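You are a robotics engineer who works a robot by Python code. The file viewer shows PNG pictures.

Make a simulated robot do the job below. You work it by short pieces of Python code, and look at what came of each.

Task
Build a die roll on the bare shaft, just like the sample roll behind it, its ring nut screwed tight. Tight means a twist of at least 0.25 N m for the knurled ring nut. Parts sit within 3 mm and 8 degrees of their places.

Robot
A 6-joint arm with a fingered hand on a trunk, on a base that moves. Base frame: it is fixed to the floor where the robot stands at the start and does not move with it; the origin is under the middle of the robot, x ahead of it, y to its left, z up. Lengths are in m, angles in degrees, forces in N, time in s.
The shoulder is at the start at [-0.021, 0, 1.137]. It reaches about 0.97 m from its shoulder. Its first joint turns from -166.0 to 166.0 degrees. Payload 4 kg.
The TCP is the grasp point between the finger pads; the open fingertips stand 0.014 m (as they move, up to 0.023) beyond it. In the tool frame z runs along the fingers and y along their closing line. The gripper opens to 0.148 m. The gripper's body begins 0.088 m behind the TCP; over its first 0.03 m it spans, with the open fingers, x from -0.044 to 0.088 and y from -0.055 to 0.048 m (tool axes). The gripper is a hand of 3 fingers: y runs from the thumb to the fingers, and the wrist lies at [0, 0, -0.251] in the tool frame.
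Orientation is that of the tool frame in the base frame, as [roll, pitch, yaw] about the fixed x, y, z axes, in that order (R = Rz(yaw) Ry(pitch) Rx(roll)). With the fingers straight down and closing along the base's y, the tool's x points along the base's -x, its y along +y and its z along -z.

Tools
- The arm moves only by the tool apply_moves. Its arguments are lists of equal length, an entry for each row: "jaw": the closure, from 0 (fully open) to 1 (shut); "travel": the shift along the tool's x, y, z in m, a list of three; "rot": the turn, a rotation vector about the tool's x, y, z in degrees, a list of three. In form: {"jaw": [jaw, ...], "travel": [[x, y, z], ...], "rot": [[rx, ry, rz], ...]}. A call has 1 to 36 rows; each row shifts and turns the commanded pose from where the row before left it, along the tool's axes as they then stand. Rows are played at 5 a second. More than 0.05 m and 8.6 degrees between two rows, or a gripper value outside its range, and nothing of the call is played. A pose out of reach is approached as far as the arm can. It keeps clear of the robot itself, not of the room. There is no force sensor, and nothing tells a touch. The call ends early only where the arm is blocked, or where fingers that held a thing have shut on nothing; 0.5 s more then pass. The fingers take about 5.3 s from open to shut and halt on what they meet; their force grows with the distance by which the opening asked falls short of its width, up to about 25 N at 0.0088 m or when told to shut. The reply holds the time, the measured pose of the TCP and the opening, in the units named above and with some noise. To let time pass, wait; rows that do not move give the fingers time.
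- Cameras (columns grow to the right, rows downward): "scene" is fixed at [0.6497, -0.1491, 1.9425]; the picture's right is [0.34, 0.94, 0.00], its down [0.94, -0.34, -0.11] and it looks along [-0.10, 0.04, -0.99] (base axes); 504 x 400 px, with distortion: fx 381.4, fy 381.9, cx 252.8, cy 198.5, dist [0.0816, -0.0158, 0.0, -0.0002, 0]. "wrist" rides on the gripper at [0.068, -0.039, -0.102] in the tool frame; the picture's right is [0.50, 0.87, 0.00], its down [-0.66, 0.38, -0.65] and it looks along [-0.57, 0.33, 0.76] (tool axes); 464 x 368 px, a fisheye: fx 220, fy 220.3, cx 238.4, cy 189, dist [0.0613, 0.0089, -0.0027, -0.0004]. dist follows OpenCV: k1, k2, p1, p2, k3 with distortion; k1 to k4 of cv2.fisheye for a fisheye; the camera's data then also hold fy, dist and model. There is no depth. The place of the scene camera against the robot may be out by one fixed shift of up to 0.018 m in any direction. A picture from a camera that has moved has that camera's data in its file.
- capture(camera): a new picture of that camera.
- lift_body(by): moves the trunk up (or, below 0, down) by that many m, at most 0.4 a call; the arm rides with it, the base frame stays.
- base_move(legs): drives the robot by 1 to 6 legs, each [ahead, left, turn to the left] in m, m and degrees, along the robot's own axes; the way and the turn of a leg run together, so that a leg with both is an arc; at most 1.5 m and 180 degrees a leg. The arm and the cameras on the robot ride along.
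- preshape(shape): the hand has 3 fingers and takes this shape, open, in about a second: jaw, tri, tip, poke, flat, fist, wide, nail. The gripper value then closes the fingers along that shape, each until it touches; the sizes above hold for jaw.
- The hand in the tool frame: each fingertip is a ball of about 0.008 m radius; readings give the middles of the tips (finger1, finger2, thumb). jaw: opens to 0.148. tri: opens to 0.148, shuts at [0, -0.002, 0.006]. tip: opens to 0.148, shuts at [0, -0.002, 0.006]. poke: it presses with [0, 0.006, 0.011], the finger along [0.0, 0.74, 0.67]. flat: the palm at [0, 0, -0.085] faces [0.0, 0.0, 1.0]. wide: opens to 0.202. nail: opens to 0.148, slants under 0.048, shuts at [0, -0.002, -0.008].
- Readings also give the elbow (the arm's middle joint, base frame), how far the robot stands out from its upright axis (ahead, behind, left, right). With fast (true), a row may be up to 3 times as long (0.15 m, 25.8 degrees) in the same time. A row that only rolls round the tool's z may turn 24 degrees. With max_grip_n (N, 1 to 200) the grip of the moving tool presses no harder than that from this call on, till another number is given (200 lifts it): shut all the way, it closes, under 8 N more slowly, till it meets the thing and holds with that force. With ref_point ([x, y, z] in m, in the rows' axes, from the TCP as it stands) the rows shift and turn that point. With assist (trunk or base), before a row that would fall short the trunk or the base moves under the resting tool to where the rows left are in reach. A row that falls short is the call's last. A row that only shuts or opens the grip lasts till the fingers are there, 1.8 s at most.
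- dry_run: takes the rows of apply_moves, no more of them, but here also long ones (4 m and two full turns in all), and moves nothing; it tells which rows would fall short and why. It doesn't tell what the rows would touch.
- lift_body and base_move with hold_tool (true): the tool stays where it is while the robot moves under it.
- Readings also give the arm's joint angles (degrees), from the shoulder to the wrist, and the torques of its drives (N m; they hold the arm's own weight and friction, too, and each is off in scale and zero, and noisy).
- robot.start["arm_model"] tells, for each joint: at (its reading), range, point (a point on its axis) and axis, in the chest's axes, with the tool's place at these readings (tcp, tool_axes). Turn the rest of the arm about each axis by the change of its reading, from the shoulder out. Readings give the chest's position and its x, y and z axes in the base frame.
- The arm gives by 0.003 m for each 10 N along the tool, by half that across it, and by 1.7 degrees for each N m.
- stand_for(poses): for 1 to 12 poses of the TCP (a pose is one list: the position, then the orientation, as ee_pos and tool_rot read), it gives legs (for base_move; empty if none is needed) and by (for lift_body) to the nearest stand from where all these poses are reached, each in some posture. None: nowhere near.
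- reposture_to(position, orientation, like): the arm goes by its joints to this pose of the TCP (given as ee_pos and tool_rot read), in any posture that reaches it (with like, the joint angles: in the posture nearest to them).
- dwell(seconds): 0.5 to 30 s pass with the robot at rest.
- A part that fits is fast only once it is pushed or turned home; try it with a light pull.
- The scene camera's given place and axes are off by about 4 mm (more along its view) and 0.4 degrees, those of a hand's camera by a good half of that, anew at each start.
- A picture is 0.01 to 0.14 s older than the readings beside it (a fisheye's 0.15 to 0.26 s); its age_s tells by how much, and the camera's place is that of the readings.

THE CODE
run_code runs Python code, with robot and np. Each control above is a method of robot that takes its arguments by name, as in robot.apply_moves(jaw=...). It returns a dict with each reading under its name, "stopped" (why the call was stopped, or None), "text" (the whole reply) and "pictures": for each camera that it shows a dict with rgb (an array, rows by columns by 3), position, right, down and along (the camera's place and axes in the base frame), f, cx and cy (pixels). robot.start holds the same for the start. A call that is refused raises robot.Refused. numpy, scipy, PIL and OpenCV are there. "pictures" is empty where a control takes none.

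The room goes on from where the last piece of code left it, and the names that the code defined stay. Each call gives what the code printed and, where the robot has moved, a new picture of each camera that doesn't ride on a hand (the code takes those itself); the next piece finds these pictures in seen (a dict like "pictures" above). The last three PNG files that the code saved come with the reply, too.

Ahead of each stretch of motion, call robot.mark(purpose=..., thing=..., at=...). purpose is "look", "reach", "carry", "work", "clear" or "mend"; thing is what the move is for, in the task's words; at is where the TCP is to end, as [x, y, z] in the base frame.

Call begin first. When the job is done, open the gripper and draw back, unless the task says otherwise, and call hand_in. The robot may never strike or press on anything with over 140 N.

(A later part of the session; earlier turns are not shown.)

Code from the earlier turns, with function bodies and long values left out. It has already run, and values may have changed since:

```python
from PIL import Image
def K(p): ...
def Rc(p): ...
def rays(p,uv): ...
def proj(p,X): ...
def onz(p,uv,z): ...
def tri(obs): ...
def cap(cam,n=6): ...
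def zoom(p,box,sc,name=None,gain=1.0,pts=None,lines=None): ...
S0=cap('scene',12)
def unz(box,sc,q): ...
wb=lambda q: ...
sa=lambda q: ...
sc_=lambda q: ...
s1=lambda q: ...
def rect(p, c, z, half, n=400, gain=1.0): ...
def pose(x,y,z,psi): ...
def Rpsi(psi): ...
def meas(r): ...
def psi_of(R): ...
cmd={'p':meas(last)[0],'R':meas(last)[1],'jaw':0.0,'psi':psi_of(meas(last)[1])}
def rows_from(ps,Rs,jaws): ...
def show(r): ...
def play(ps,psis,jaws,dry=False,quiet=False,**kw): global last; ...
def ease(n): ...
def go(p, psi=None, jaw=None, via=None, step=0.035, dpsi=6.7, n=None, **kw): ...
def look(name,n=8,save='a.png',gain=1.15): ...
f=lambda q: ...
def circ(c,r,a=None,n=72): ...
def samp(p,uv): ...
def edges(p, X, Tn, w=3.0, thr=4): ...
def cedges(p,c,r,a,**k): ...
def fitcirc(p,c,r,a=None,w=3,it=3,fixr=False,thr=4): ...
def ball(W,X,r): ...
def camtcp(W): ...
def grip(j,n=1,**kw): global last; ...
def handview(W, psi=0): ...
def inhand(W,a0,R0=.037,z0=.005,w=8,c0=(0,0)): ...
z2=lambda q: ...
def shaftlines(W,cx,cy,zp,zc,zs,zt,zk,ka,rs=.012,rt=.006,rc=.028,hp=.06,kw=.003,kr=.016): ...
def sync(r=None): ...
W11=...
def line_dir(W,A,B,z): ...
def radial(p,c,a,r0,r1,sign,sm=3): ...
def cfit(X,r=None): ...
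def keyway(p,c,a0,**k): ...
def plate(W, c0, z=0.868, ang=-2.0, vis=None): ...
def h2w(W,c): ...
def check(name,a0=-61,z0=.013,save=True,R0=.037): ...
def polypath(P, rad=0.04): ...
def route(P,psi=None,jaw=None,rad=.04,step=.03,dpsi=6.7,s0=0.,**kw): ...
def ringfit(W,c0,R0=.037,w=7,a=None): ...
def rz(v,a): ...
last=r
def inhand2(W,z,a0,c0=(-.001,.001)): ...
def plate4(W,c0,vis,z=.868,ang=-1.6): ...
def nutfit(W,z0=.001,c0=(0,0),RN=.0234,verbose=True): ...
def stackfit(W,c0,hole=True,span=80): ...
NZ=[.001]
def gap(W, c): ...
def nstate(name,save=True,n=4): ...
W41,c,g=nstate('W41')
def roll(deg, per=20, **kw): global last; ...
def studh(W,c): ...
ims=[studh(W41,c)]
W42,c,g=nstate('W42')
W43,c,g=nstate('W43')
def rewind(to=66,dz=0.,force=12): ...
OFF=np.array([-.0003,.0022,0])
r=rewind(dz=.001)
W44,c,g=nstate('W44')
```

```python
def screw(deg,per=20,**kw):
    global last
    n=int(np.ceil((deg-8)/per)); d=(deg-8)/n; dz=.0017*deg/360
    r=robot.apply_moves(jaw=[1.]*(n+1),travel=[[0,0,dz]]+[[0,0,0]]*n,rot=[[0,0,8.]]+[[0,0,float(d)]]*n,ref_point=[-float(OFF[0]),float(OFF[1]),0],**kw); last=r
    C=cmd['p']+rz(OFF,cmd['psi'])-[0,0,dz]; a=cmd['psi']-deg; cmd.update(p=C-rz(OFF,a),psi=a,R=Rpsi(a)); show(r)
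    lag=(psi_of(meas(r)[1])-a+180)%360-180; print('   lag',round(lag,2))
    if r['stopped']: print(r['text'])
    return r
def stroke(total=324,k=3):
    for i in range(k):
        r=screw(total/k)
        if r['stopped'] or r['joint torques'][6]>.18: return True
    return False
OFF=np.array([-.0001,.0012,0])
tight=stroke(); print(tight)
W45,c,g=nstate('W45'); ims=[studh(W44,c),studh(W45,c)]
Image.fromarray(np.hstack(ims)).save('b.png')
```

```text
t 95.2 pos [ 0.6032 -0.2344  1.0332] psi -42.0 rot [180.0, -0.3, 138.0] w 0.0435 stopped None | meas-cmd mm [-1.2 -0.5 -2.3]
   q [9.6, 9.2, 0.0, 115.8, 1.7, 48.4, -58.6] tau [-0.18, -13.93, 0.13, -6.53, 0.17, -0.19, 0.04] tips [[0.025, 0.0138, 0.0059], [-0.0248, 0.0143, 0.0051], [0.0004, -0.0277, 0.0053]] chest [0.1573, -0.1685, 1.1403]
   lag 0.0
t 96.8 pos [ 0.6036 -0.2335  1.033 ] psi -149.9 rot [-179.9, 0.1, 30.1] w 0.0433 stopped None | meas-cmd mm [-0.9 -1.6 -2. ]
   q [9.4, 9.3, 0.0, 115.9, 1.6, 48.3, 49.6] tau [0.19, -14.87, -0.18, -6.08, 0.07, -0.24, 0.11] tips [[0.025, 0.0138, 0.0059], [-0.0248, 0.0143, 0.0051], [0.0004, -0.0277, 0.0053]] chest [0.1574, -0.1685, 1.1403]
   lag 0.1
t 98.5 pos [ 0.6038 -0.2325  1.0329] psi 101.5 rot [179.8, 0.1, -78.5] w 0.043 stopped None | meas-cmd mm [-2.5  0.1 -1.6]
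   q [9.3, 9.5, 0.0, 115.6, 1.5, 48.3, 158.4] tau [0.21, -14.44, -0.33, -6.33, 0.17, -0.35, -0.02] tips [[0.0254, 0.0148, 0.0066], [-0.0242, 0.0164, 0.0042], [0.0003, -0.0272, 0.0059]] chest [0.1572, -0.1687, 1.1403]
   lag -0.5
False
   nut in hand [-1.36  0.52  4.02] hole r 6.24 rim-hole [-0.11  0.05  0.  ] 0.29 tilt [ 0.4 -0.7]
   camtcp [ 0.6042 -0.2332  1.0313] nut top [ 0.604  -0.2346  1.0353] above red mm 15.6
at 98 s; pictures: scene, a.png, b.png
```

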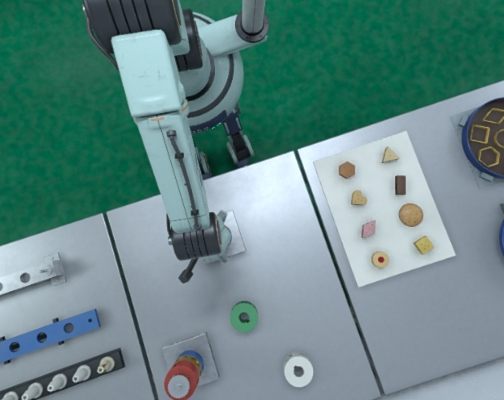

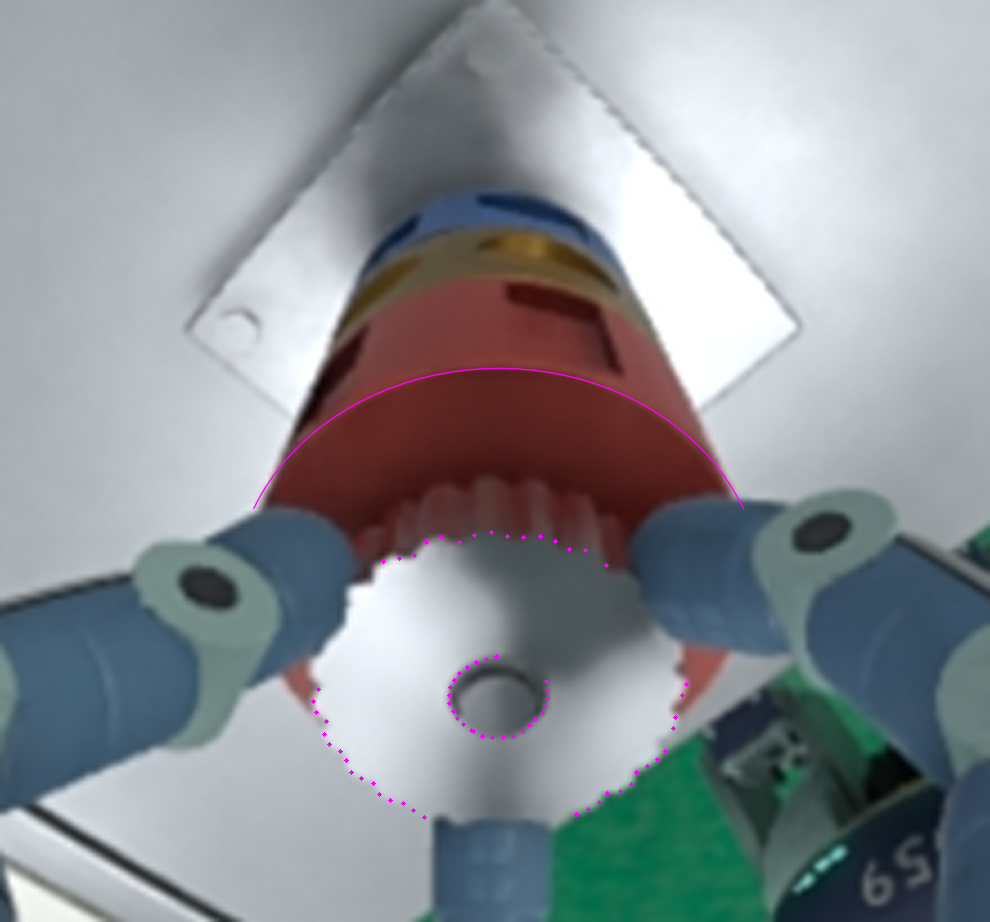

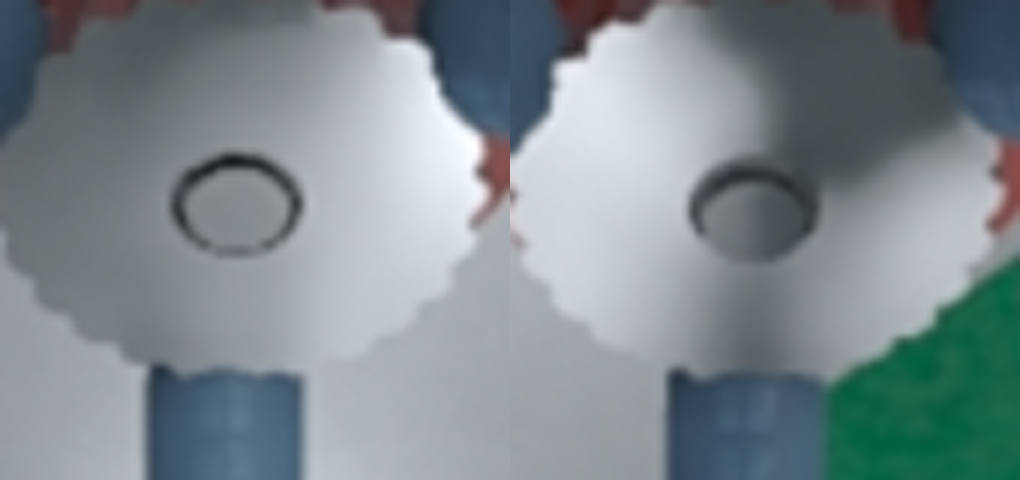

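```python
def rewind(to=66,d=(0,0,0),force=12):
    r=play([cmd['p']+np.array(d)]*2,[cmd['psi']]*2,[.56,.56],quiet=True); assert r['width']>.058,r['width']
    r=roll(cmd['psi']-to,per=23.5)
    W,c,g=nstate('tmp')
    assert np.linalg.norm(c[:2]-[-.001,.0008])<.003,c
    return grip(1.0,max_grip_n=force)
r=rewind(d=(-.0005,0,.001))
tight=stroke(); print(tight)
W46,c,g=nstate('W46'); ims=[studh(W45,c),studh(W46,c)]
Image.fromarray(np.hstack(ims)).save('b.png')
```

```text
t 102.7 pos [ 0.6048 -0.2332  1.0343] psi 66.0 rot [179.9, -0.2, -114.0] w 0.0648 stopped None | meas-cmd mm [-1.   0.1 -1.2]
   q [9.2, 9.4, 0.0, 115.5, 1.2, 48.4, -165.8] tau [-0.65, -13.64, -0.11, -5.95, 0.0, -0.02, 0.06] tips [[0.0354, 0.0204, 0.0064], [-0.0349, 0.0194, 0.0058], [0.0004, -0.0401, 0.0063]] chest [0.1574, -0.1685, 1.1403]
   nut in hand [-1.62 -0.43  3.31] hole r 5.83 rim-hole [-0.98 -0.62  0.  ] 0.28 tilt [ 0.4 -0.1]
   camtcp [ 0.6053 -0.2337  1.0328] nut top [ 0.6051 -0.2353  1.0362] above red mm 15.0
t 104.4 pos [ 0.6044 -0.2331  1.0332] psi 65.8 rot [179.9, -0.3, -114.2] w 0.0413 stopped None | meas-cmd mm [-1.4  0.2 -2.3]
   q [9.2, 9.4, 0.0, 115.6, 1.1, 48.4, -165.6] tau [-1.1, -13.95, 0.02, -6.38, 0.13, -0.05, 0.07] tips [[0.0255, 0.014, 0.0061], [-0.0255, 0.0151, 0.0051], [0.0, -0.0263, 0.0061]] chest [0.1573, -0.1686, 1.1402]
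t 106.1 pos [ 0.6037 -0.2343  1.0341] psi -42.0 rot [-180.0, -0.2, 138.0] w 0.0415 stopped None | meas-cmd mm [-0.2 -0.4 -0.9]
   q [9.7, 9.3, 0.0, 115.9, 1.7, 48.3, -58.6] tau [0.25, -13.72, -0.3, -6.12, 0.08, -0.38, 0.1] tips [[0.0255, 0.014, 0.0061], [-0.0255, 0.0151, 0.0051], [0.0, -0.0263, 0.0061]] chest [0.1572, -0.1685, 1.1403]
   lag 0.0
t 107.9 pos [ 0.6031 -0.2329  1.0325] psi -150.1 rot [-180.0, 0.2, 29.9] w 0.0421 stopped None | meas-cmd mm [-0.9 -1.  -1.9]
   q [9.2, 9.2, 0.0, 116.1, 1.3, 48.0, 50.2] tau [0.37, -14.44, -0.29, -5.79, 0.06, -0.25, 0.09] tips [[0.0248, 0.0147, 0.0057], [-0.0255, 0.0138, 0.0054], [0.0, -0.0263, 0.0061]] chest [0.1574, -0.1684, 1.1403]
   lag -0.1
t 109.6 pos [ 0.6046 -0.2326  1.0313] psi 101.8 rot [180.0, 0.0, -78.2] w 0.0419 stopped None | meas-cmd mm [-1.2 -0.  -2.6]
   q [9.4, 9.6, 0.0, 115.7, 1.7, 48.1, 157.9] tau [-0.61, -14.3, -0.21, -6.32, 0.07, -0.27, 0.08] tips [[0.0248, 0.0147, 0.0057], [-0.026, 0.0144, 0.0053], [0.0, -0.0263, 0.0061]] chest [0.1572, -0.1684, 1.1402]
   lag -0.2
False
   nut in hand [-0.96  0.23  3.55] hole r 6.11 rim-hole [0.1  0.21 0.  ] 0.3 tilt [ 0.2 -0.9]
   camtcp [ 0.6049 -0.2328  1.0308] nut top [ 0.6048 -0.2338  1.0343] above red mm 14.2
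at 110 s; pictures: scene, a.png, b.png
```

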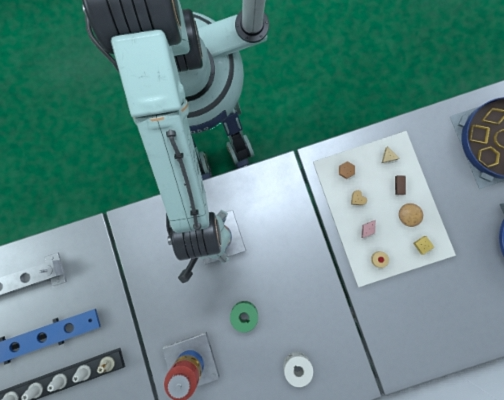

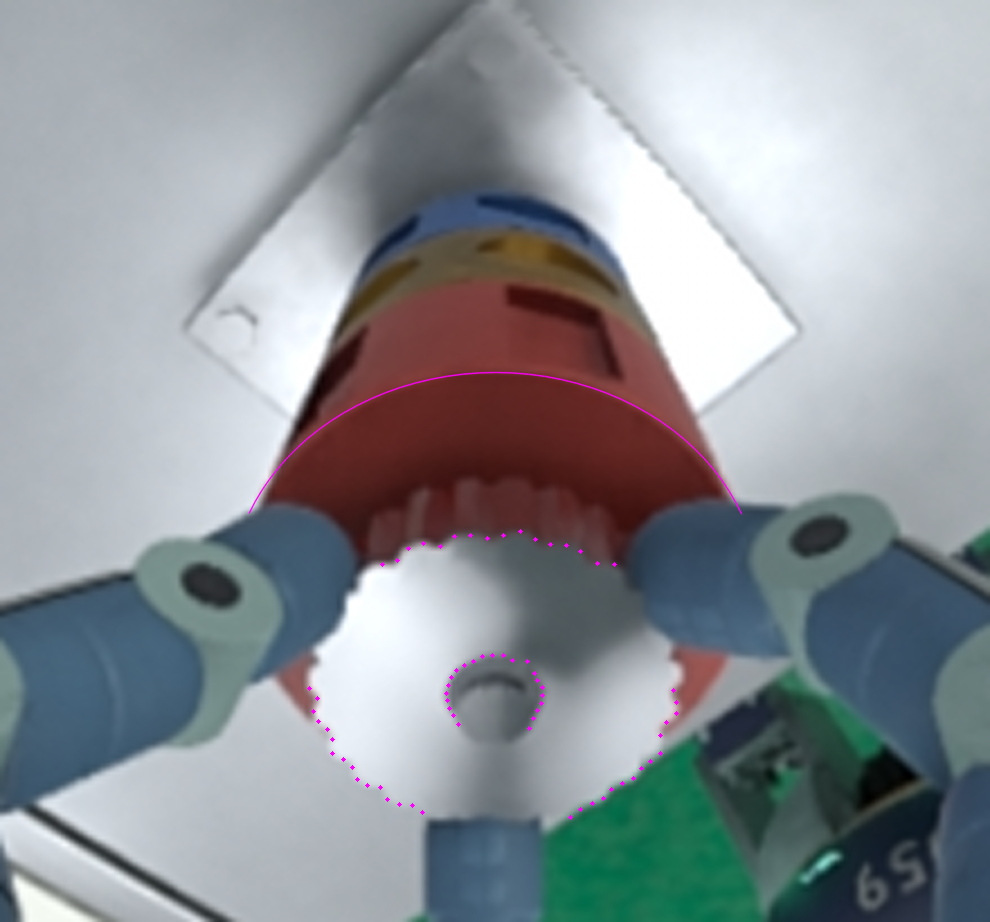

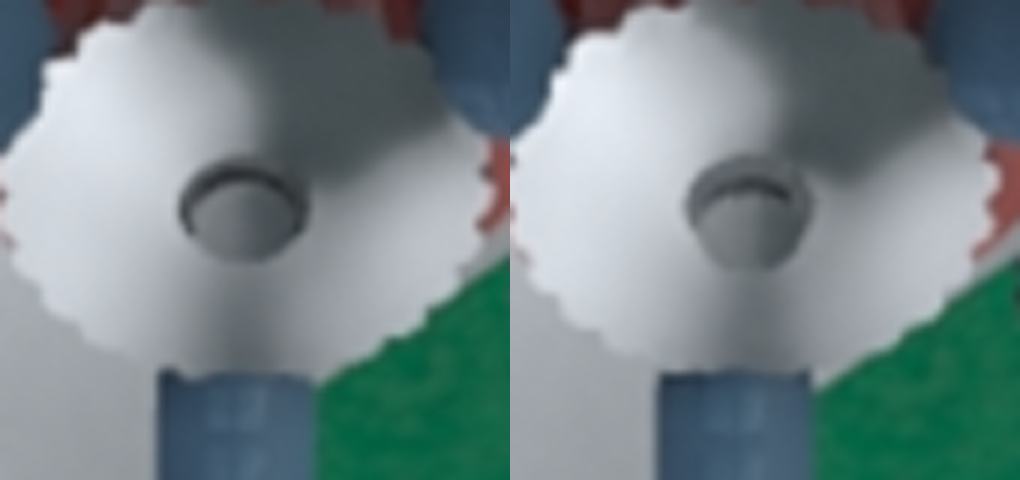

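```python
r=rewind(d=(-.0004,0,.0007))
tight=stroke(k=4); print(tight)
W47,c,g=nstate('W47'); ims=[studh(W46,c),studh(W47,c)]
Image.fromarray(np.hstack(ims)).save('b.png')
```

```text
t 114.2 pos [ 0.6057 -0.2336  1.0333] psi 66.1 rot [179.8, -0.1, -113.9] w 0.0655 stopped None | meas-cmd mm [ 0.3 -0.3 -1.3]
   q [9.5, 9.6, 0.0, 115.4, 1.5, 48.5, -166.4] tau [-0.74, -13.7, 0.03, -5.39, 0.02, -0.1, 0.1] tips [[0.0345, 0.0198, 0.0065], [-0.0348, 0.02, 0.0063], [-0.0004, -0.0404, 0.0066]] chest [0.1573, -0.1685, 1.1403]
   nut in hand [-1.62 -0.11  3.03] hole r 6.31 rim-hole [-0.14 -0.15  0.  ] 0.22 tilt [0.5 0.5]
   camtcp [ 0.6046 -0.2341  1.0319] nut top [ 0.604  -0.2356  1.0349] above red mm 13.8
t 115.8 pos [ 0.6052 -0.2338  1.0328] psi 65.8 rot [179.7, -0.1, -114.2] w 0.0434 stopped None | meas-cmd mm [-0.2 -0.5 -1.8]
   q [9.5, 9.6, 0.0, 115.5, 1.5, 48.5, -166.2] tau [-0.68, -14.05, -0.24, -6.12, 0.08, -0.11, 0.07] tips [[0.0253, 0.0133, 0.0056], [-0.0259, 0.015, 0.0063], [-0.0001, -0.0282, 0.0048]] chest [0.1574, -0.1685, 1.1402]
t 117.6 pos [ 0.6026 -0.2338  1.0318] psi -15.0 rot [179.9, -0.2, 165.0] w 0.0435 stopped None | meas-cmd mm [-1.4  0.3 -2.5]
   q [9.6, 9.4, 0.0, 115.9, 1.5, 48.2, -85.5] tau [-0.27, -15.25, -0.1, -6.88, 0.08, -0.31, -0.02] tips [[0.0253, 0.0133, 0.0056], [-0.0263, 0.0155, 0.005], [-0.0001, -0.0282, 0.0048]] chest [0.1573, -0.1685, 1.1402]
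   lag -0.0
t 119.1 pos [ 0.6018 -0.2342  1.0312] psi -96.1 rot [-179.9, -0.1, 83.9] w 0.043 stopped None | meas-cmd mm [-1.2 -1.3 -2.7]
   q [9.5, 9.2, 0.0, 116.3, 1.7, 47.9, -4.4] tau [0.1, -17.01, -0.25, -7.26, 0.04, -0.27, 0.1] tips [[0.0258, 0.0138, 0.0057], [-0.0263, 0.0155, 0.005], [0.0001, -0.0281, 0.0054]] chest [0.1576, -0.1684, 1.1402]
   lag -0.1
t 120.5 pos [ 0.6039 -0.2314  1.0305] psi -177.2 rot [-179.9, -0.1, 2.8] w 0.0427 stopped None | meas-cmd mm [-0.2  0.3 -3. ]
   q [9.2, 9.3, 0.0, 116.2, 1.5, 47.6, 77.1] tau [-0.39, -15.75, 0.19, -6.07, -0.01, 0.08, 0.07] tips [[0.0242, 0.0143, 0.0057], [-0.0263, 0.0155, 0.005], [0.0001, -0.0277, 0.0046]] chest [0.1576, -0.1685, 1.1403]
   lag -0.2
t 122.0 pos [ 0.6055 -0.2331  1.0313] psi 101.7 rot [179.8, 0.0, -78.3] w 0.0427 stopped None | meas-cmd mm [ 0.1 -0.5 -1.8]
   q [9.3, 9.6, 0.0, 115.8, 1.4, 47.8, 158.2] tau [-1.17, -15.12, -0.5, -6.8, 0.16, -0.09, 0.06] tips [[0.0242, 0.0143, 0.0057], [-0.0259, 0.0157, 0.0053], [0.0001, -0.0277, 0.0046]] chest [0.1575, -0.1685, 1.1403]
   lag -0.3
False
   nut in hand [-1.9   0.05  4.18] hole r 6.23 rim-hole [-0.17  0.39  0.  ] 0.34 tilt [ 0.6 -2.2]
   camtcp [ 0.6044 -0.233   1.0315] nut top [ 0.6048 -0.2349  1.0356] above red mm 49.7
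at 122 s; pictures: scene, a.png, b.png
```

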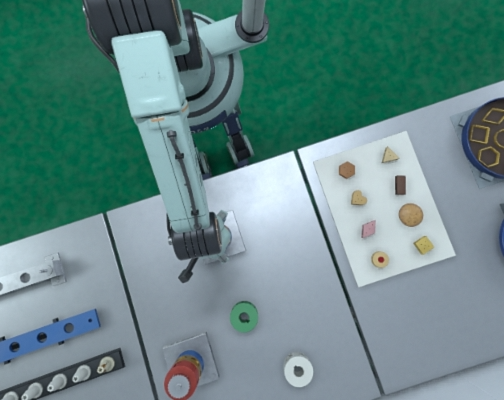

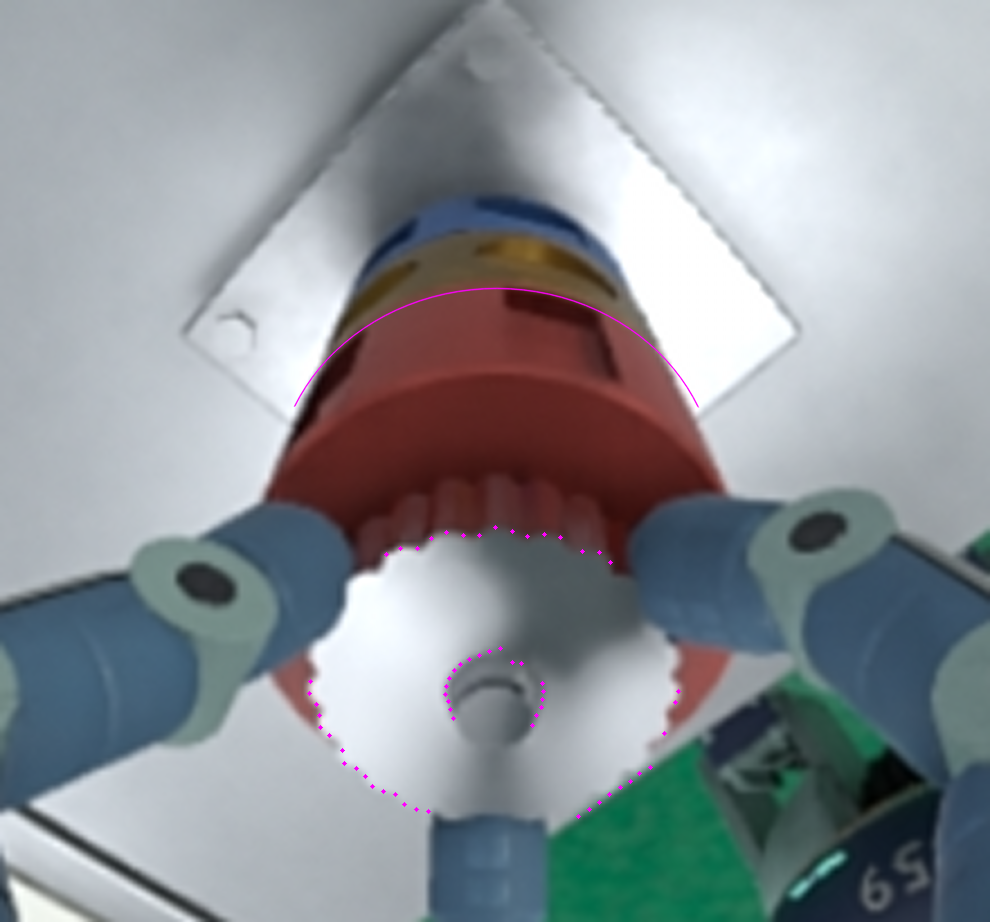

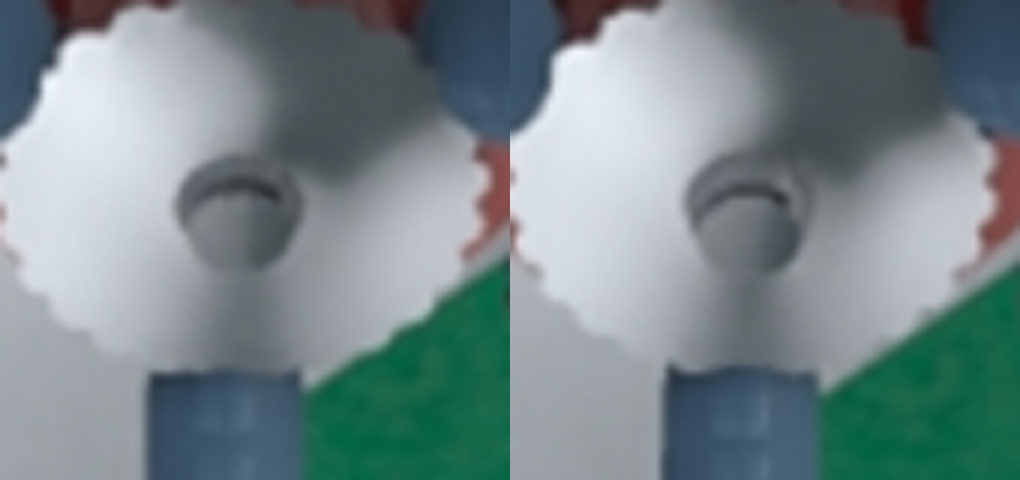

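```python
r=rewind(d=(-.0002,0,0))
tight=stroke(k=4); print(tight)
W48,c,g=nstate('W48'); ims=[studh(W47,c),studh(W48,c)]
Image.fromarray(np.hstack(ims)).save('b.png')
```

```text
t 127.3 pos [ 0.6045 -0.2338  1.0318] psi 65.8 rot [179.9, -0.2, -114.2] w 0.0659 stopped None | meas-cmd mm [-0.7 -0.5 -1.3]
   q [9.2, 9.5, 0.0, 115.8, 1.2, 48.1, -165.7] tau [-0.12, -14.45, 0.12, -5.32, 0.16, -0.07, 0.06] tips [[0.0349, 0.0205, 0.0055], [-0.0353, 0.0201, 0.0069], [0.0006, -0.0405, 0.0065]] chest [0.1574, -0.1685, 1.1403]
   nut in hand [-2.19 -1.3   1.85] hole r 6.46 rim-hole [-0.2  -0.32  0.  ] 0.31 tilt [1.1 0.4]
   camtcp [ 0.6039 -0.2331  1.0305] nut top [ 0.6042 -0.2356  1.0323] above red mm 12.3
t 128.9 pos [ 0.604  -0.2342  1.0314] psi 65.7 rot [179.9, -0.2, -114.3] w 0.0439 stopped None | meas-cmd mm [-1.2 -0.9 -1.7]
   q [9.3, 9.5, 0.0, 115.8, 1.2, 48.1, -165.7] tau [0.26, -13.76, -0.15, -6.79, 0.05, -0.46, -0.03] tips [[0.0254, 0.0148, 0.0062], [-0.0252, 0.013, 0.0046], [0.0, -0.0298, 0.0047]] chest [0.1571, -0.1685, 1.1402]
t 130.3 pos [ 0.6037 -0.2338  1.0303] psi -15.4 rot [179.9, -0.2, 164.6] w 0.0437 stopped None | meas-cmd mm [-0.1  0.3 -2.4]
   q [9.6, 9.4, 0.0, 116.0, 1.7, 47.9, -85.2] tau [1.44, -13.61, -0.26, -4.66, -0.11, 0.51, 0.08] tips [[0.0263, 0.0144, 0.0061], [-0.0257, 0.0154, 0.0048], [0.0, -0.0298, 0.0047]] chest [0.1577, -0.1683, 1.1403]
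   lag -0.4
t 131.7 pos [ 0.6033 -0.2345  1.0298] psi -96.4 rot [-179.7, -0.2, 83.6] w 0.0433 stopped None | meas-cmd mm [ 0.5 -1.6 -2.5]
   q [9.5, 9.4, 0.0, 116.2, 1.8, 47.9, -4.3] tau [-0.27, -14.11, 0.02, -4.31, 0.04, 0.58, 0.06] tips [[0.0251, 0.0149, 0.0062], [-0.0249, 0.0151, 0.0053], [0.0001, -0.0275, 0.0054]] chest [0.1559, -0.1686, 1.1416]
   lag -0.4
t 133.1 pos [ 0.6064 -0.2329  1.0306] psi -176.5 rot [179.9, -0.1, 3.5] w 0.0416 stopped None | meas-cmd mm [ 2.5 -1.2 -1.4]
   q [9.2, 9.4, 0.0, 116.1, 1.4, 47.5, 76.5] tau [-1.03, -12.7, -0.16, -2.96, 0.6, 1.27, 0.47] tips [[0.0246, 0.0084, 0.0051], [-0.0217, 0.0219, 0.0047], [0.0001, -0.0275, 0.0054]] chest [0.1575, -0.1692, 1.1413]
   lag 0.5
True
   nut in hand [ 0.12 -1.31  2.44] hole r 6.21 rim-hole [-2.02 -1.14  0.  ] 0.32 tilt [0.4 0.8]
   camtcp [ 0.606  -0.2326  1.0293] nut top [ 0.6058 -0.2313  1.0318] above red mm 49.6
at 133 s; pictures: scene, a.png, b.png
```

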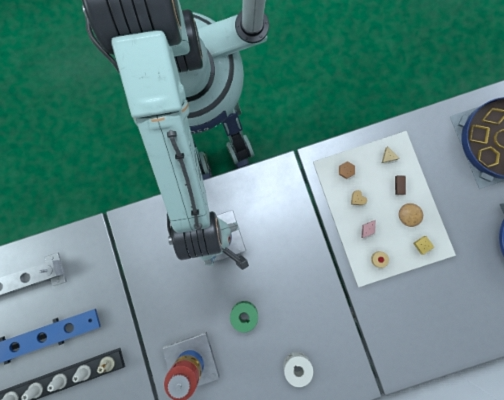

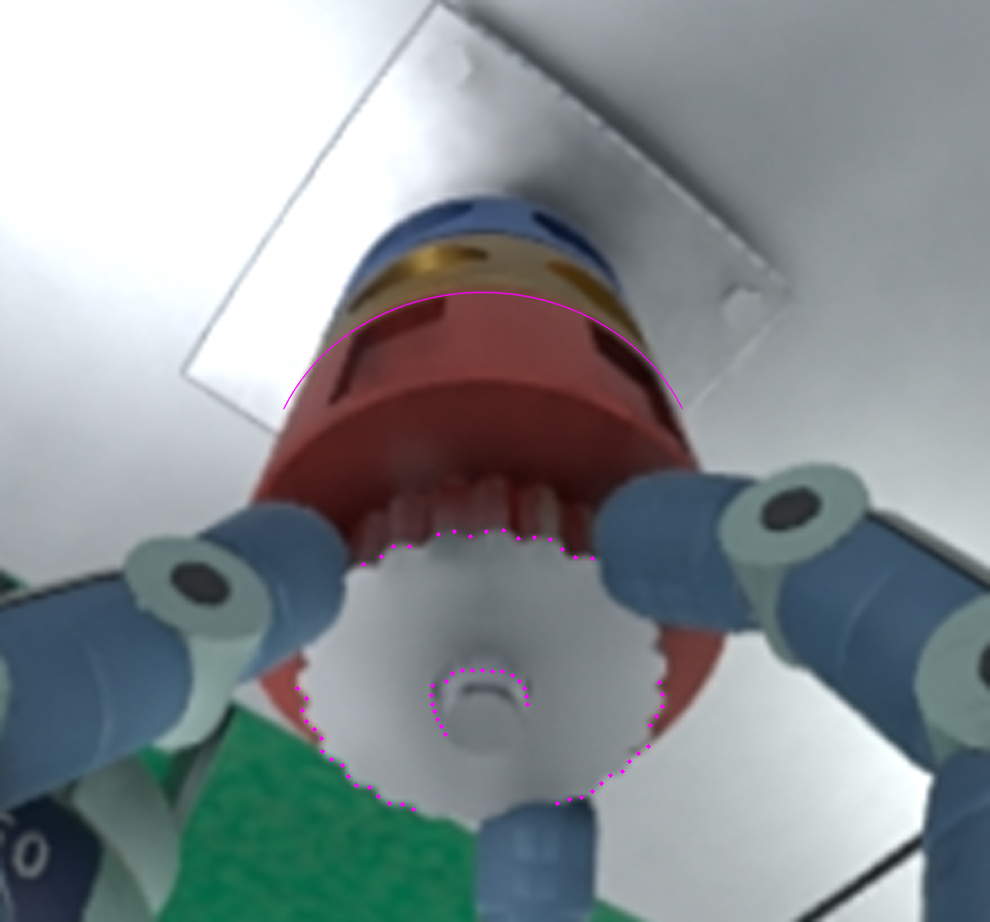

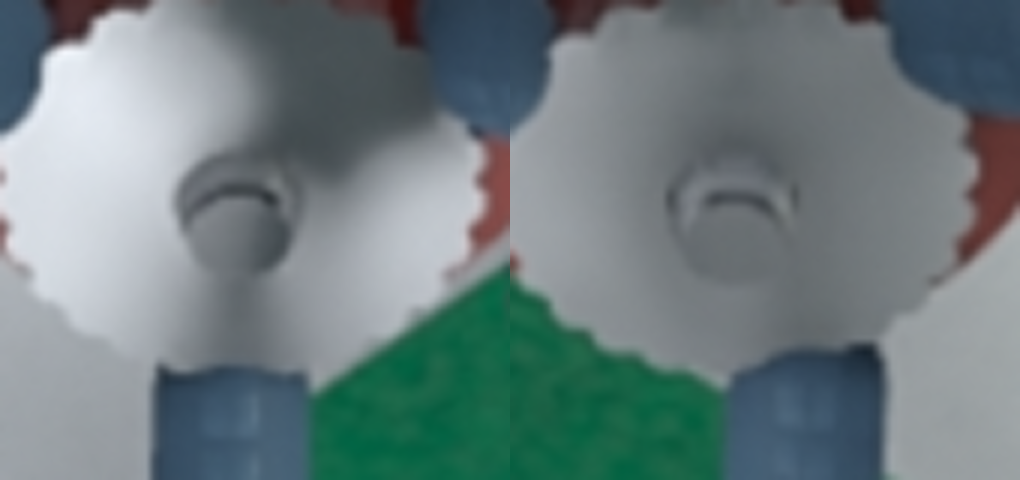

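```python
def knurl(W):
    c,e=nutfit(W,z0=NZ[0],verbose=False); V=handview(W)
    e=cedges(V,c,.0234,np.r_[175:246:1.,300:360:1.,65:120:1.],w=2.5,thr=2); X=onz(V,e,c[2])-c; r_=np.hypot(X[:,0],X[:,1]); a=np.arctan2(X[:,1],X[:,0])
    z=np.mean((r_-r_.mean())*np.exp(24j*a)); return (np.degrees(np.angle(z))/24+psi_of(camtcp(W)[1]))%15,abs(z)*2e3
print(knurl(W48))
r=roll(6,per=3)
W49,c,g=nstate('W49'); print(knurl(W49))
```

```text
(np.float64(13.749254093998843), np.float64(0.5538362698972737))
t 133.9 pos [ 0.6054 -0.2344  1.0314] psi 177.5 rot [179.9, -0.1, -2.5] w 0.0428 stopped None | meas-cmd mm [ 1.4 -2.7 -0.6]
   q [9.4, 9.5, 0.0, 116.0, 1.4, 47.6, 82.3] tau [-1.71, -14.02, -0.48, -3.84, 1.07, 0.77, 0.42] tips [[0.0215, 0.0164, 0.005], [-0.0203, 0.0217, 0.0045], [-0.0001, -0.0295, 0.0049]] chest [0.1578, -0.1704, 1.1416]
   nut in hand [ 0.1  -2.82  2.57] hole r 5.91 rim-hole [-0.16  0.4   0.  ] 0.23 tilt [0.3 0.4]
   camtcp [ 0.6055 -0.235   1.0294] nut top [ 0.6055 -0.2322  1.032 ] above red mm 52.1
(np.float64(14.937737687296533), np.float64(0.42249711009317725))
at 134 s; pictures: scene, a.png
```

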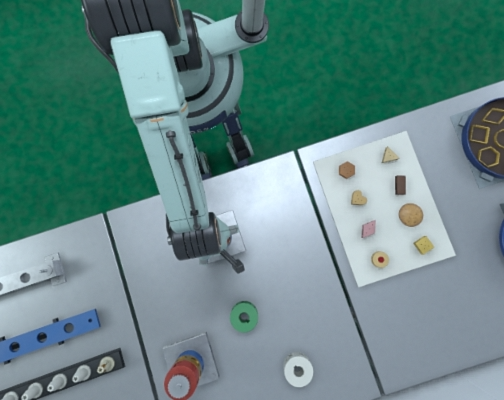

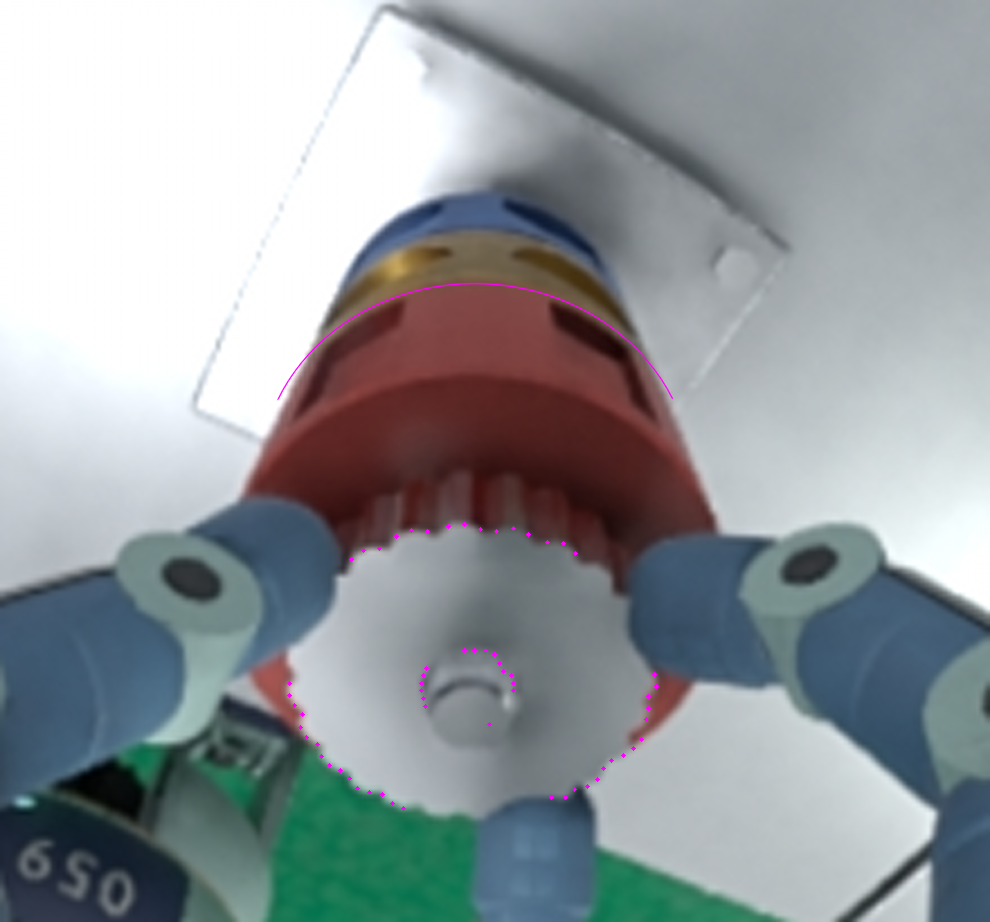

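```python
robot.mark(purpose='clear',thing='knurled ring nut',at=[0.60,-0.06,1.12])
r=grip(0.5,n=1)
W50=look('W50',save=None); print(knurl(W50))
assert r['width']>.058
r=route([[cmd['p'][0],cmd['p'][1],1.10],[.60,-.06,1.12]],jaw=0.0,rad=.04,step=.028)
W51=look('W51'); S2=cap('scene',10)
Image.fromarray(np.hstack([zoom(S0,(110,160,370,400),2.8),zoom(S2,(110,160,370,400),2.8)])).save('b.png')
zoom(W50,(130,25,350,230),4.5,'c.png',1.2)
```

```text
t 135.2 pos [ 0.6042 -0.2328  1.03  ] psi 176.6 rot [179.9, 0.0, -3.4] w 0.0749 stopped None | meas-cmd mm [ 0.2 -1.1 -2. ]
   q [9.2, 9.4, 0.0, 116.2, 1.4, 47.5, 83.3] tau [-0.41, -13.42, -0.08, -5.85, 0.09, -0.08, -0.02] tips [[0.0388, 0.0227, 0.0054], [-0.039, 0.0229, 0.0065], [-0.0005, -0.0452, 0.0057]] chest [0.1569, -0.1691, 1.1397]
(np.float64(0.9919934597829467), np.float64(0.4595043319159055))
t 137.5 pos [ 0.6013 -0.0605  1.1189] psi 176.6 rot [179.8, 0.0, -3.4] w 0.1478 stopped None | meas-cmd mm [ 1.3 -0.5 -1.1]
   q [-15.8, 3.8, 0.0, 107.7, -2.3, 62.0, 110.2] tau [-0.51, -13.4, -0.13, -6.2, 0.12, -0.13, -0.02] tips [[0.0709, 0.042, 0.0063], [-0.0709, 0.0407, 0.0062], [0.0002, -0.082, 0.0059]] chest [0.1569, -0.1691, 1.1397]
at 137 s; pictures: scene, a.png, b.png, c.png
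```

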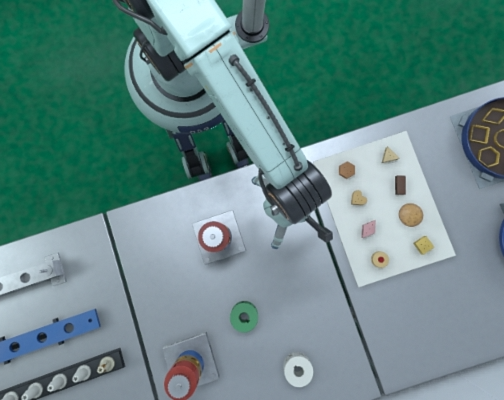

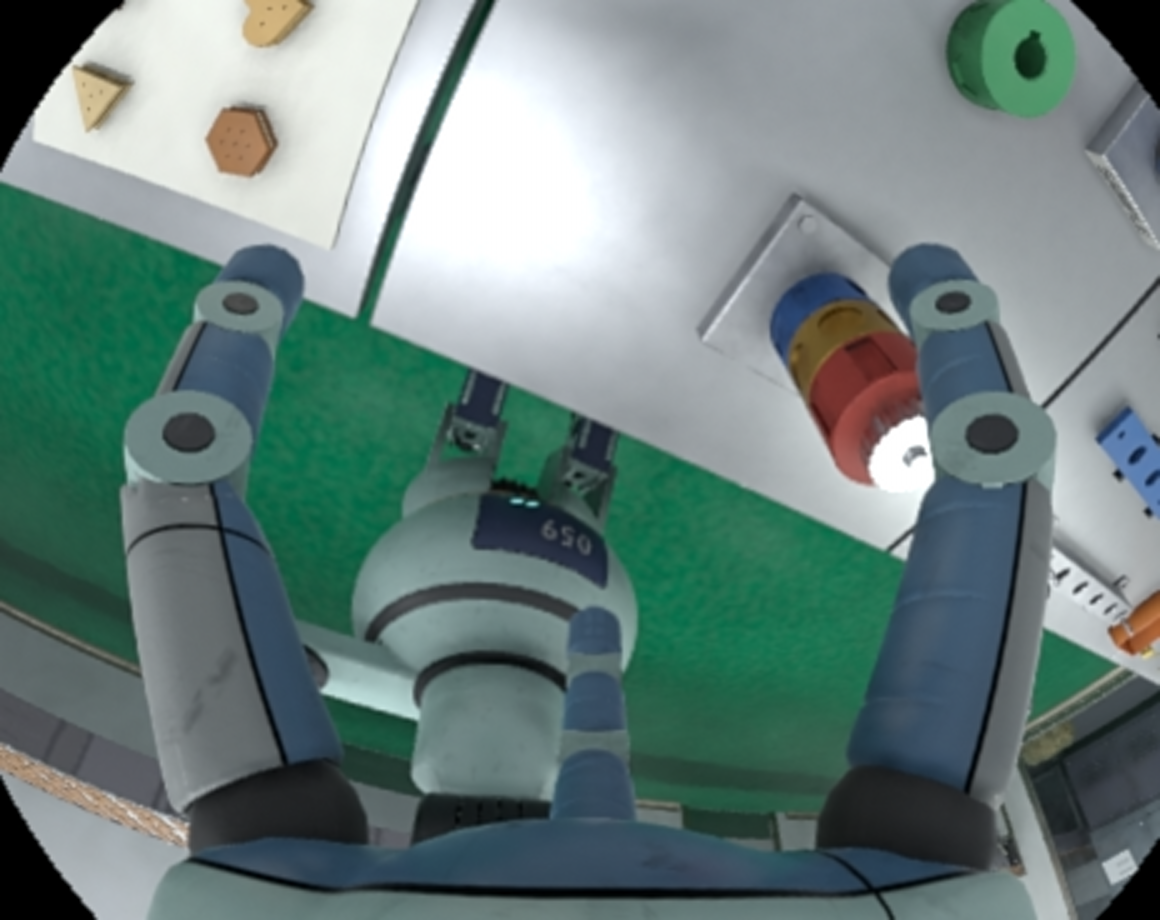

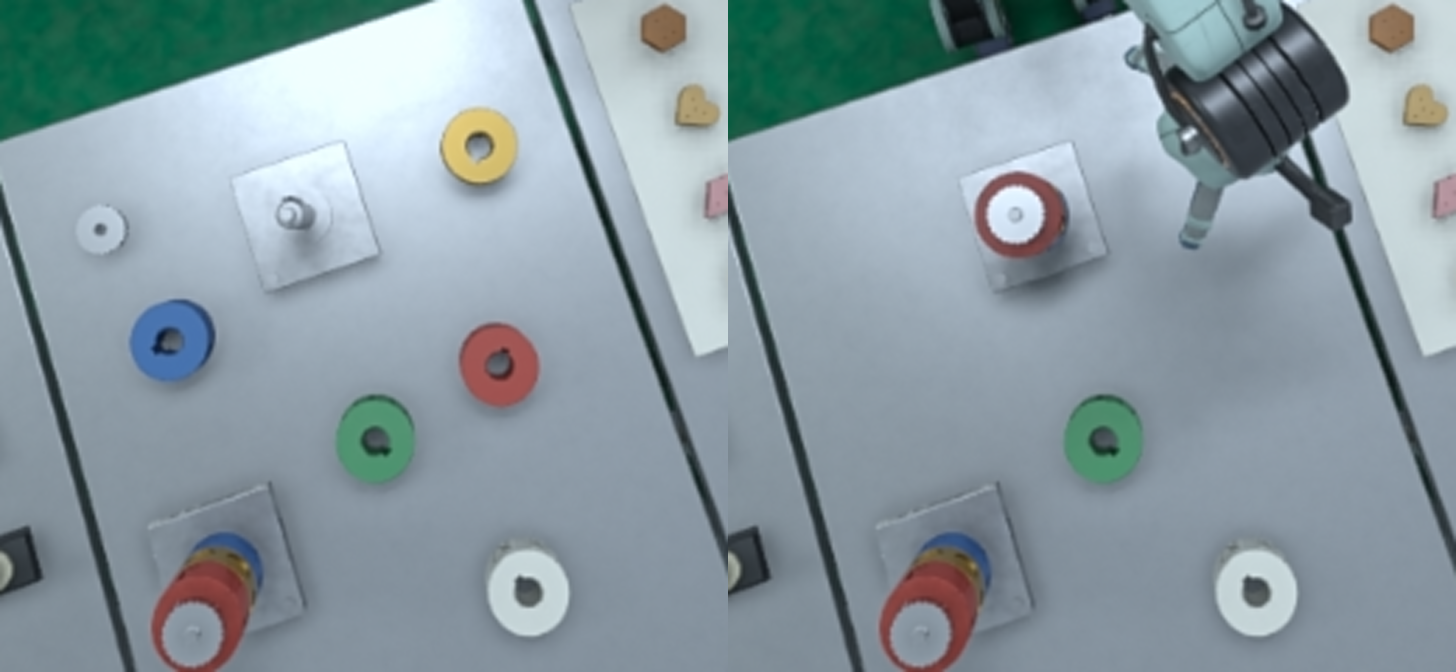

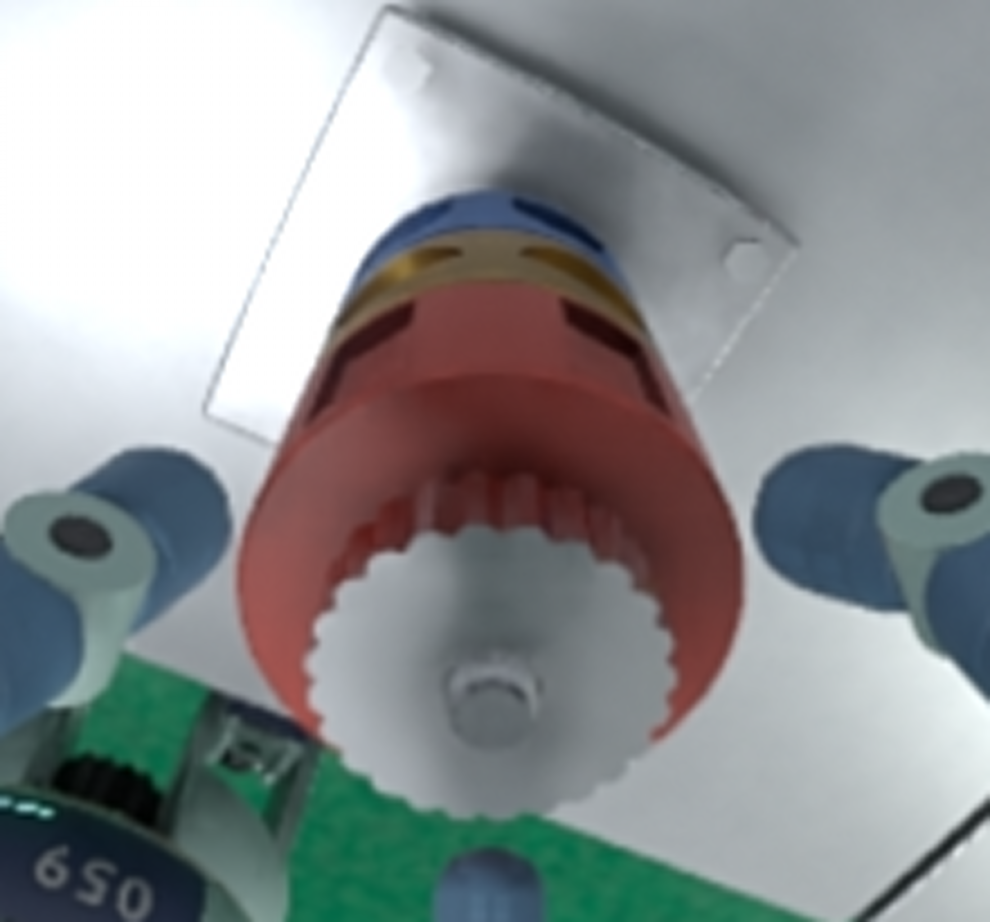

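```python
V=handview(W50); c,e=nutfit(W50,z0=.002)
cr_,m=ringfit(V,[c[0],c[1],-.018],w=4,a=np.r_[80:140:2,282:342:2]); print('red',cr_*1e3,m,'nut top over red top mm',(c[2]-cr_[2]-.001)*1e3)
cs_,m=ringfit(W11,onz(W11,f((1088,506)),1.011)[0],w=4,a=np.r_[60:240:4]); print('sample red',cs_,m)
def ov(W,c0): return [proj(W,circ(c0,.037)),proj(W,circ(c0+[0,0,.021],.0238)),proj(W,circ(c0+[0,0,.027],.005))]
cs2,_,_,m=fitcirc(W11,onz(W11,f((1088,506)),1.011)[0],.037,a=np.r_[40:260:4],w=4,fixr=True)
A=zoom(W11,(385,150,464,235),10,None,1.3,lines=ov(W11,cs2)); B=zoom(V,(160,60,330,230),5,None,1.2,lines=ov(V,cr_))
Image.fromarray(np.hstack([A,B])).save('a.png')
```

```text
nut in hand [-1.44 -0.72  3.05] hole r 5.81 rim-hole [-1.71 -0.66  0.  ] 0.28 tilt [0.2 0.7]
red [  0.58355658   0.32795511 -18.4097361 ] 6.723442756160353e-05 nut top over red top mm 20.458209371657556
sample red [ 0.88659654 -0.41214839  1.01184032] 0.000181097863402431
at 137 s; pictures: a.png
```

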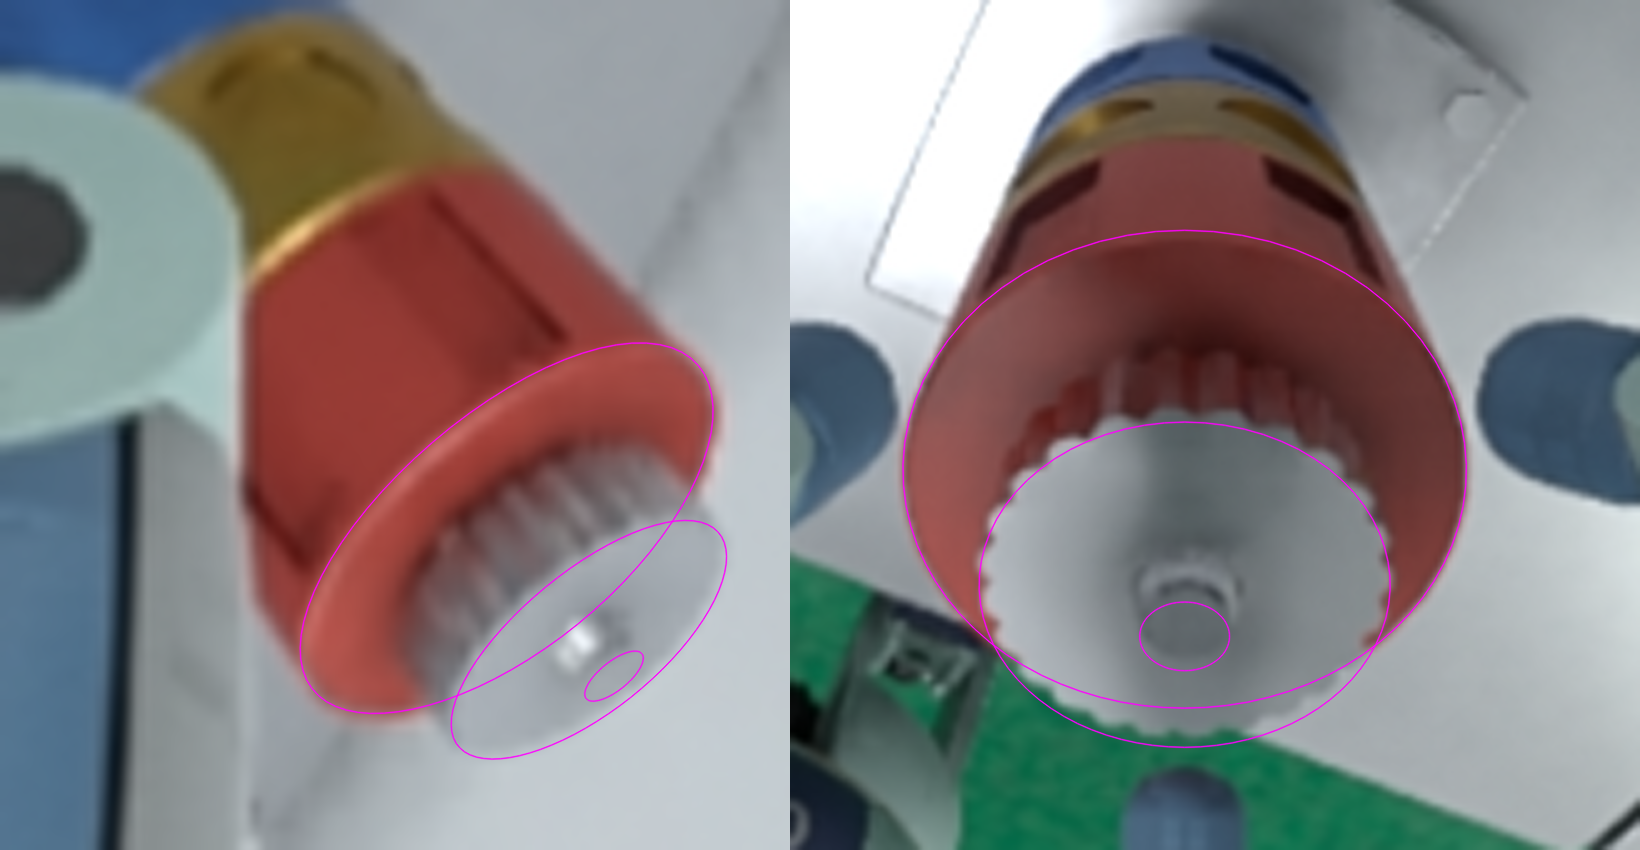

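Request:
hand_in()

```text
Handed in.
```

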